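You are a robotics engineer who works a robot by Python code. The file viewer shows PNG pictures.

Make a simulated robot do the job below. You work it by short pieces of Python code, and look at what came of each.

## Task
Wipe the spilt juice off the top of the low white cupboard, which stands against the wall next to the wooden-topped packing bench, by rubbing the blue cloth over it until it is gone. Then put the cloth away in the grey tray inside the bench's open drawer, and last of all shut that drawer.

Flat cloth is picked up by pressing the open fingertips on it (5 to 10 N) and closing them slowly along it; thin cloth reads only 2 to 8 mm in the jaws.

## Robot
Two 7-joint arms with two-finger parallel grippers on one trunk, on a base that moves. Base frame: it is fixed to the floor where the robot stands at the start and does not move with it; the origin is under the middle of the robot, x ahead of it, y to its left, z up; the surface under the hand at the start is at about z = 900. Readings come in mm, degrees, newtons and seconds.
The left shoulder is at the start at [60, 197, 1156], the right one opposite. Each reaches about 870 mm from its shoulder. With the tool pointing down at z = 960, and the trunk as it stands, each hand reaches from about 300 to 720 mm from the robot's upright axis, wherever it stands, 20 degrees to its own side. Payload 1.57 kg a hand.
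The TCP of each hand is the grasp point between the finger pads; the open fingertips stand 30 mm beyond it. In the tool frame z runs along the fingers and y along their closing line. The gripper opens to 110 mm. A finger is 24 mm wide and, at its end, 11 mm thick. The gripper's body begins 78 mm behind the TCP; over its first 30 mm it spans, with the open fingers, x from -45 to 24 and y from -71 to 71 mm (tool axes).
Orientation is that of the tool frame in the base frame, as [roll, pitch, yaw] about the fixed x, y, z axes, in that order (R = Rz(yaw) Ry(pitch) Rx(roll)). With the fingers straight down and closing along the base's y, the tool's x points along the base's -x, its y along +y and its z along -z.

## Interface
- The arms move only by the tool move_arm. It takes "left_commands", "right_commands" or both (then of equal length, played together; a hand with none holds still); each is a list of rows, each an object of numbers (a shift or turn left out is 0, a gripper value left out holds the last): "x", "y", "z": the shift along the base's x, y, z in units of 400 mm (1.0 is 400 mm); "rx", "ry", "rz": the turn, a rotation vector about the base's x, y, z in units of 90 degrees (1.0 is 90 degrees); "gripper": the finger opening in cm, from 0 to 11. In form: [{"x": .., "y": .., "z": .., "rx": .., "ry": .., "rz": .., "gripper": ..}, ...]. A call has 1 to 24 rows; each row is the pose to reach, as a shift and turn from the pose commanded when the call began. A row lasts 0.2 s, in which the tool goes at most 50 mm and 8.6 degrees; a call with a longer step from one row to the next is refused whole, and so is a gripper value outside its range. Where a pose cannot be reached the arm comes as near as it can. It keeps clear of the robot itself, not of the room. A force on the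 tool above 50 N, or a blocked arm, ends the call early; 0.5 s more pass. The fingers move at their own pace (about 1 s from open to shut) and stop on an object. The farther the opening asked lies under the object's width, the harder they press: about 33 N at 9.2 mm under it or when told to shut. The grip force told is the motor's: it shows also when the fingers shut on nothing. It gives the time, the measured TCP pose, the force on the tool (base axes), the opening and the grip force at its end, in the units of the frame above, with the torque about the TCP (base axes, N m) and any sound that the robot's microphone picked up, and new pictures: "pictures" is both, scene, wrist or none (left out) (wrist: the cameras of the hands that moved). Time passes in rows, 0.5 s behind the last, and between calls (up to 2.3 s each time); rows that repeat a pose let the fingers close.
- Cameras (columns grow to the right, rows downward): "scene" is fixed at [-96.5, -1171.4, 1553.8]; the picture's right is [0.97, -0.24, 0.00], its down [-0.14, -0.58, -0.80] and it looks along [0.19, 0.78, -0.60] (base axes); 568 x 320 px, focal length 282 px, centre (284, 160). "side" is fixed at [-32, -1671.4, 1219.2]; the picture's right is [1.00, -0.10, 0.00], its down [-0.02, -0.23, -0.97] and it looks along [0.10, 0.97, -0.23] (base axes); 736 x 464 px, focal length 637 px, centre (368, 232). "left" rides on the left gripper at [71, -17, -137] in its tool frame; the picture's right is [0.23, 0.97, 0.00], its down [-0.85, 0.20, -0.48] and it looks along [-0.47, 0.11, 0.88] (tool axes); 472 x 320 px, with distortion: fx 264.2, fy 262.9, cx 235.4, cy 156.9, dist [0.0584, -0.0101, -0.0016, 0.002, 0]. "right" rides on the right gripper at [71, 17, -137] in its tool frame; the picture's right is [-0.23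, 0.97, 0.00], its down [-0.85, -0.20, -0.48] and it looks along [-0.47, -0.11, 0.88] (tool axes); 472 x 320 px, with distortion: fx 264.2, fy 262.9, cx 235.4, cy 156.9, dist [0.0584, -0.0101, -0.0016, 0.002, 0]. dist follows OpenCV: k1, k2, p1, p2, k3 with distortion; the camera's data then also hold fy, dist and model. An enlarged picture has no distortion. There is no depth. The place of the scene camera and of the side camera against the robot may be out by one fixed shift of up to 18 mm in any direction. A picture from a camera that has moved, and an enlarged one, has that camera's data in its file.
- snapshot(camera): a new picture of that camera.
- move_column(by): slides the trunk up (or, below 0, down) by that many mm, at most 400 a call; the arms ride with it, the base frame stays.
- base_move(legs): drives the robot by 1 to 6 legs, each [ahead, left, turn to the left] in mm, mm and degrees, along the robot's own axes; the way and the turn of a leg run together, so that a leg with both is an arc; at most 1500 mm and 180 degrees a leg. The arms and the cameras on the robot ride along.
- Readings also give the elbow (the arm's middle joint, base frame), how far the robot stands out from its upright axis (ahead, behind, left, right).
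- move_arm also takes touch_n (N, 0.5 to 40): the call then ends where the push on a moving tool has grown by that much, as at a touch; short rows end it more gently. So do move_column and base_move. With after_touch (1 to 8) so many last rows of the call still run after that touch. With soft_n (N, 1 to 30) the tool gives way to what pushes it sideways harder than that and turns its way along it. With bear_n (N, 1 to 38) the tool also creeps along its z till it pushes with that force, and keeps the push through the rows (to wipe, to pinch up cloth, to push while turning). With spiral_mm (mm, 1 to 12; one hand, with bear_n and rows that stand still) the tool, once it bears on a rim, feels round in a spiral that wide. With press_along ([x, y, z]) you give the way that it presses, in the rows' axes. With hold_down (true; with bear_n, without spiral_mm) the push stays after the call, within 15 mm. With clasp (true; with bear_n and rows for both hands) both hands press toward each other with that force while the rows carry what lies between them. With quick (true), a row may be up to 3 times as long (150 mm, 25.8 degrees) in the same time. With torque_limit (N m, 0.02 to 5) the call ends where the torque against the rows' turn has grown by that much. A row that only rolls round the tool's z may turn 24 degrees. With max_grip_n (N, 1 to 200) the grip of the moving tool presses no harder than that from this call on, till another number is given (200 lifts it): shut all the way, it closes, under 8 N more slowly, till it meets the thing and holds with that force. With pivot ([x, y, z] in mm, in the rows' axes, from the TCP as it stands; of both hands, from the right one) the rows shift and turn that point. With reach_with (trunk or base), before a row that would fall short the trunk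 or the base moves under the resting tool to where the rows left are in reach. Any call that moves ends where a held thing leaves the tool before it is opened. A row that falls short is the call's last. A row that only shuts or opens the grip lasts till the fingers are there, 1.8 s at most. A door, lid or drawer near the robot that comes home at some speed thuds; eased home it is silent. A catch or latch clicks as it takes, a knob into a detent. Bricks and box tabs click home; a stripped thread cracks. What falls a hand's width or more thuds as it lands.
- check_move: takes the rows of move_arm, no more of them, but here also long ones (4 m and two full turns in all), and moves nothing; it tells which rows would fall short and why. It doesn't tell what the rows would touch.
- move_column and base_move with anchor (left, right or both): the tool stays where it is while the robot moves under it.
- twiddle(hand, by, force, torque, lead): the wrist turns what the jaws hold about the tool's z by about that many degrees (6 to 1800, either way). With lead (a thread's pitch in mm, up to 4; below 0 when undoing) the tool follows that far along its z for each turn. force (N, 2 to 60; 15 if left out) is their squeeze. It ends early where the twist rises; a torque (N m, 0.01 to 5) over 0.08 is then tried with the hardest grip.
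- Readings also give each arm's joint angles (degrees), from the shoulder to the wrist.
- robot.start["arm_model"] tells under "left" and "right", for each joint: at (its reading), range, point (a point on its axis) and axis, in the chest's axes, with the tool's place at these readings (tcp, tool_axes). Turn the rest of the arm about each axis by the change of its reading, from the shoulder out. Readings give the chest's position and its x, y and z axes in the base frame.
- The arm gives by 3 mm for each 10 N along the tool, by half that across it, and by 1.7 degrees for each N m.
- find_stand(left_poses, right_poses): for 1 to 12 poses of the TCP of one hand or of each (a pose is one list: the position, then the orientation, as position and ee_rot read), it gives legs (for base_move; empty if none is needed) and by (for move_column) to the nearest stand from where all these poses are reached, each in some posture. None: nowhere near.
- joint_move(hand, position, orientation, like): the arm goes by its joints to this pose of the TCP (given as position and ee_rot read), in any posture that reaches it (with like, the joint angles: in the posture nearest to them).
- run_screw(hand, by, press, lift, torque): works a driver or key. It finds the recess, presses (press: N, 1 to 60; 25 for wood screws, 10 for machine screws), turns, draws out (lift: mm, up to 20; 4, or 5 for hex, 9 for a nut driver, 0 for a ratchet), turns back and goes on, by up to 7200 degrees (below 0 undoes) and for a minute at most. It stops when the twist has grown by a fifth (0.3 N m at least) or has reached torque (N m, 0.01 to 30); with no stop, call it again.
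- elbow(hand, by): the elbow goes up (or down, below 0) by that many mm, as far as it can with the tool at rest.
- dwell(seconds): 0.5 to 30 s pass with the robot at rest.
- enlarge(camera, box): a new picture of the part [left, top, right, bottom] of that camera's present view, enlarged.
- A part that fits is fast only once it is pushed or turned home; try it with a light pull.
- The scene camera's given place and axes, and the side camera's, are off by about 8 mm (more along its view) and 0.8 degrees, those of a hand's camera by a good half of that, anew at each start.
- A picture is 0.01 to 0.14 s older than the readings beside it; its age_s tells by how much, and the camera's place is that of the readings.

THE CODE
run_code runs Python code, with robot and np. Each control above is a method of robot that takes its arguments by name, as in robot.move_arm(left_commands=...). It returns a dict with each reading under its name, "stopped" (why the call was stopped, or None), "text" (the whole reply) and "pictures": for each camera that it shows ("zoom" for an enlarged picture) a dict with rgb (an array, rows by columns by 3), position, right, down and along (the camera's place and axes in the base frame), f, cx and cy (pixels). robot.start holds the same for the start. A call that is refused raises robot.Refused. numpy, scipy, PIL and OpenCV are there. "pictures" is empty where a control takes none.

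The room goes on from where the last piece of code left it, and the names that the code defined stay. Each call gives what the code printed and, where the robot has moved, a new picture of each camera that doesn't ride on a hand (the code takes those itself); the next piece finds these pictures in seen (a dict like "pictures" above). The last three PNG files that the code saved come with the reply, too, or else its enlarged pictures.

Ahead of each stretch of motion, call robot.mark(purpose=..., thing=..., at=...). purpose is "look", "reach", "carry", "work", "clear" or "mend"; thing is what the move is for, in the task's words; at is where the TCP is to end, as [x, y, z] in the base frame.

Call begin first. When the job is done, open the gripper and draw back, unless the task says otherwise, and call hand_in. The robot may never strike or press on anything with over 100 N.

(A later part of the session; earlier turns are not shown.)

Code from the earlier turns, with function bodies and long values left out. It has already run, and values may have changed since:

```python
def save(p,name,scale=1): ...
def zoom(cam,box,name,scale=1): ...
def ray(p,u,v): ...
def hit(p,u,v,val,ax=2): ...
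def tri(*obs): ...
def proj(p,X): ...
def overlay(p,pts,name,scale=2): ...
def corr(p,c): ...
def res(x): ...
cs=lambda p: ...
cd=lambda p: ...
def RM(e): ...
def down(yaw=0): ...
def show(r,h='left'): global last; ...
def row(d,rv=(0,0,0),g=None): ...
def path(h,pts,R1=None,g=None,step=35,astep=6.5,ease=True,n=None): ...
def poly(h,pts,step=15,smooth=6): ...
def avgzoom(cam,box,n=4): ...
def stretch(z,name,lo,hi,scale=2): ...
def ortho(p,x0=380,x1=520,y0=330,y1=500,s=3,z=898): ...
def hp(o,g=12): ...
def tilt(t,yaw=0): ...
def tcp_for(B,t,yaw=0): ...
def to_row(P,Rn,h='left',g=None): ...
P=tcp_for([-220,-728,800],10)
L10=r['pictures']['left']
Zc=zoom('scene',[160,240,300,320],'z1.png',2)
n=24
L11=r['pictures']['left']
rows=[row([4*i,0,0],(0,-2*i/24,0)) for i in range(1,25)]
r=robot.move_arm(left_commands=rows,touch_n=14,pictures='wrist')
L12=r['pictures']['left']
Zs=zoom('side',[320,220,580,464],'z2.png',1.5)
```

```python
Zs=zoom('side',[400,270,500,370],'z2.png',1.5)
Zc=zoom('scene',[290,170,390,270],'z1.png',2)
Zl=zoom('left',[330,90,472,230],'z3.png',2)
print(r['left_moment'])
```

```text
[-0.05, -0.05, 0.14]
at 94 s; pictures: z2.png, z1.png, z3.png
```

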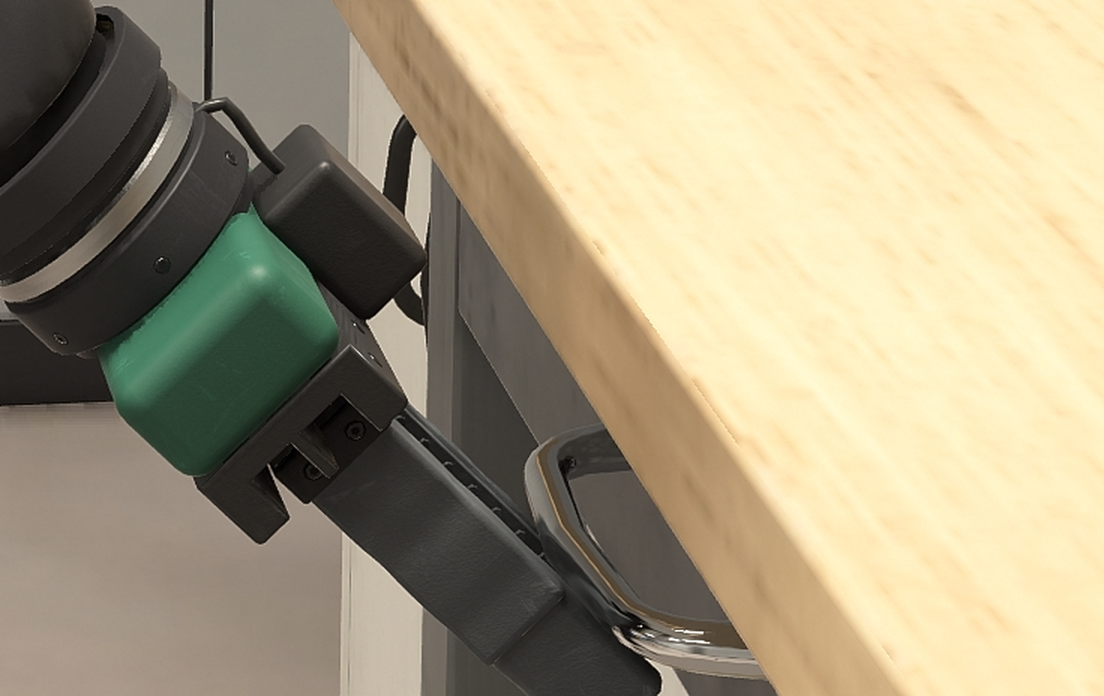

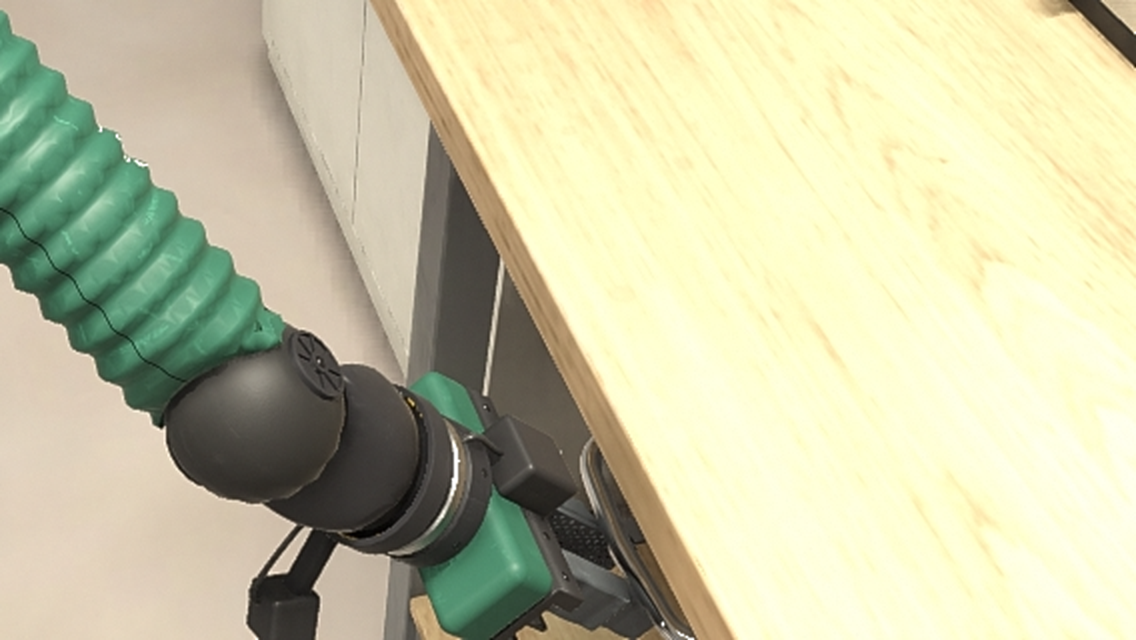

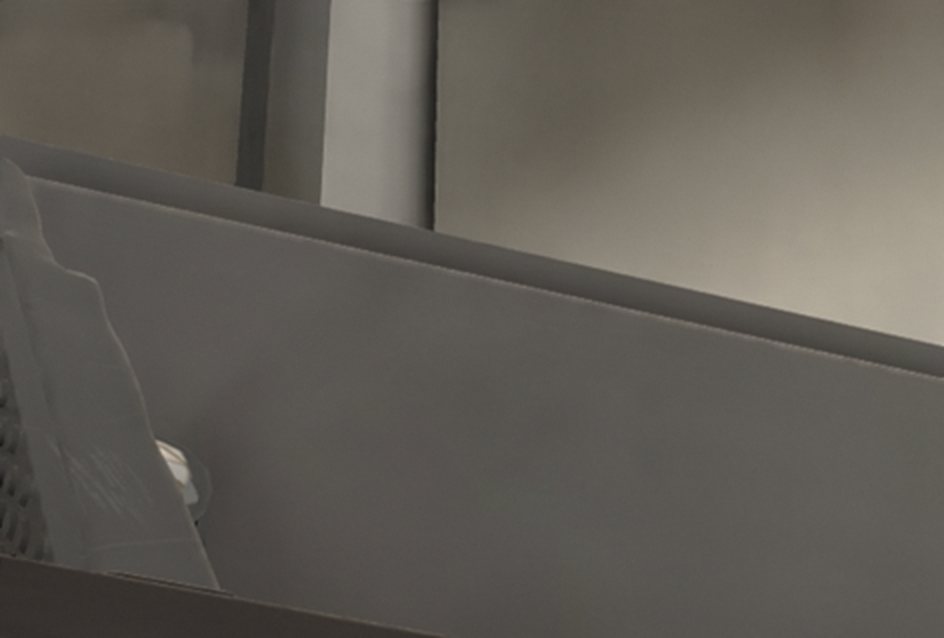

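```python
Zprev=Zs
robot.mark(purpose='clear',thing='drawer',at=[-30,-680,930])
rows=path('left',[[90,-728,795],[-30,-680,930]],tilt(15,-10),step=27)
for i,q in enumerate(rows):
    if i>=2: q['gripper']=float(min(11,2.5+1.5*(i-1)))
r=robot.move_arm(left_commands=rows,pictures='wrist'); show(r)
print(r['text'][-120:])
save(r['pictures']['left'],'l1.png',2)
Zs=zoom('side',[400,270,500,370],'z2.png',1.5)
zoom('scene',[280,20,460,160],'z1.png',2);
```

```text
t 97.2 stop None pos [-27.2, -681.3, 932.2] rot [-179.7, 15.6, 169.9] F [0.2, 0.3, 0.9] w 110.2 gf 0.1
sition: [-552.7, -533.3, 1154.5]
chest axes: [[0.937, -0.3492, -0.0021], [0.3492, 0.937, 0.001], [0.0017, -0.0016, 1.0]]
at 97 s; pictures: scene, side, l1.png, z2.png, z1.png
```

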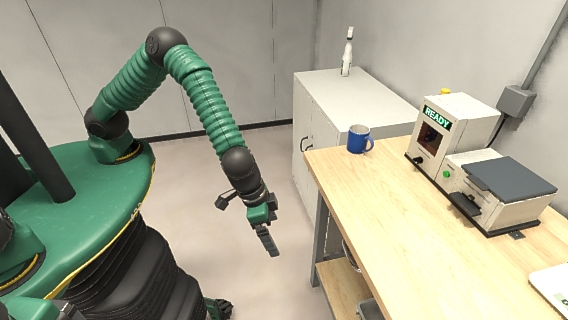

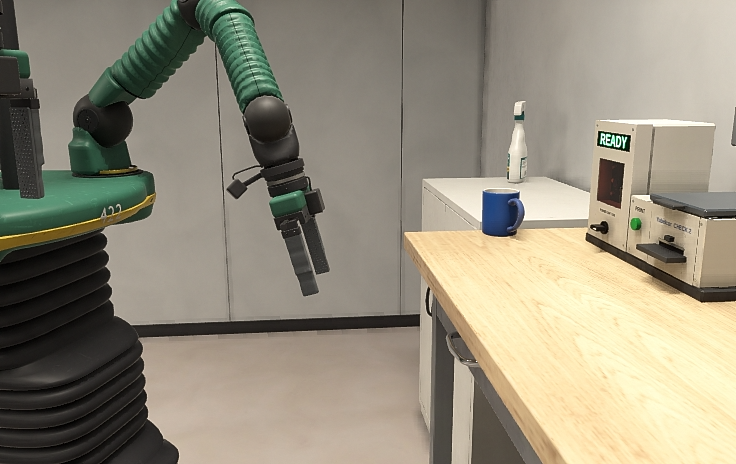

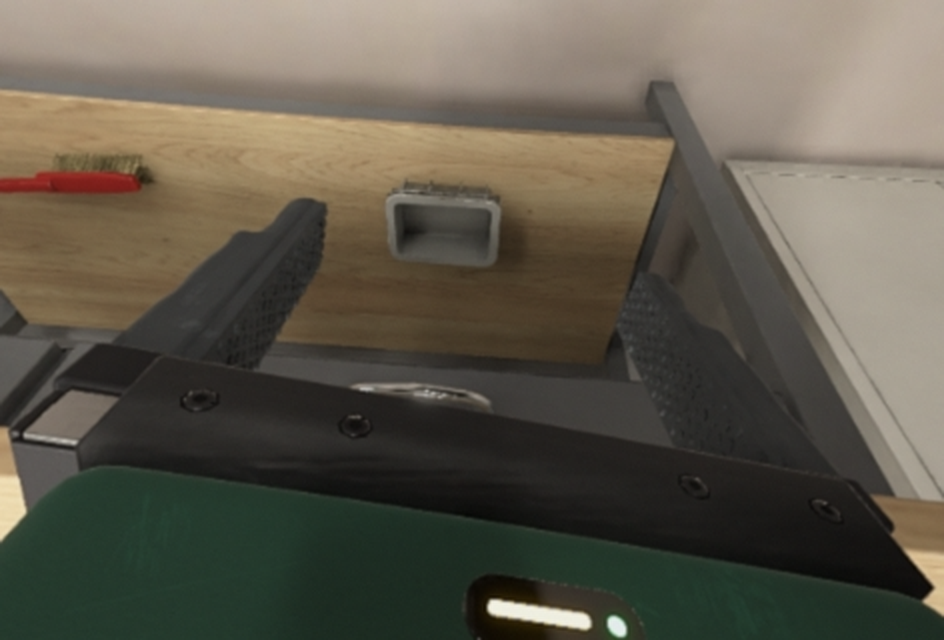

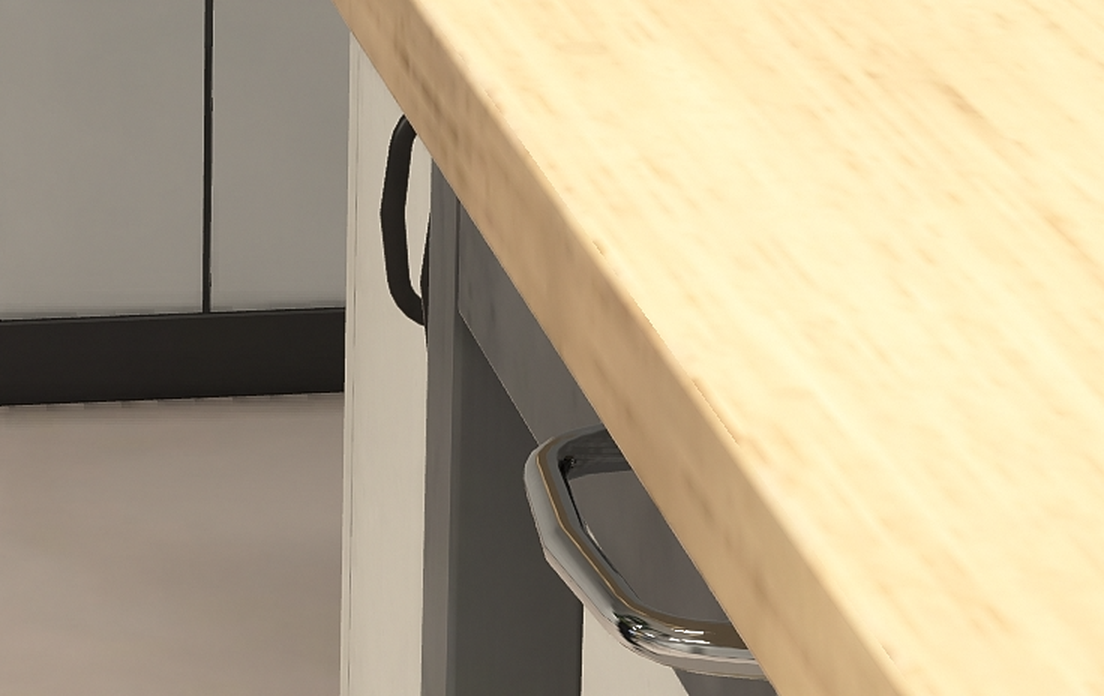

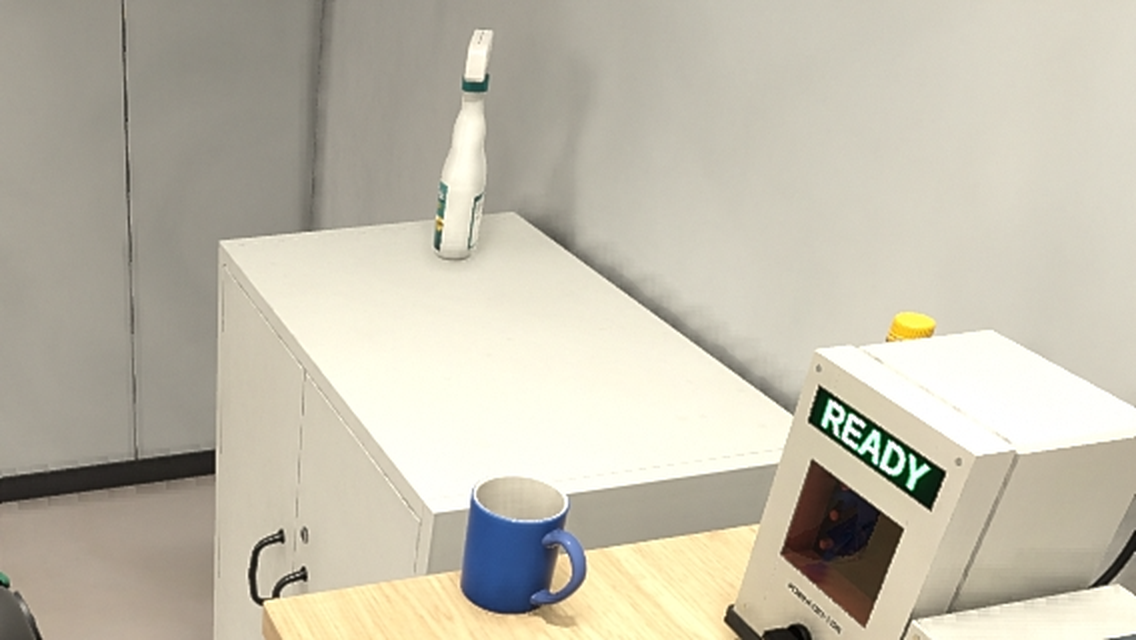

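Request:
hand_in()

```text
Handed in.
```

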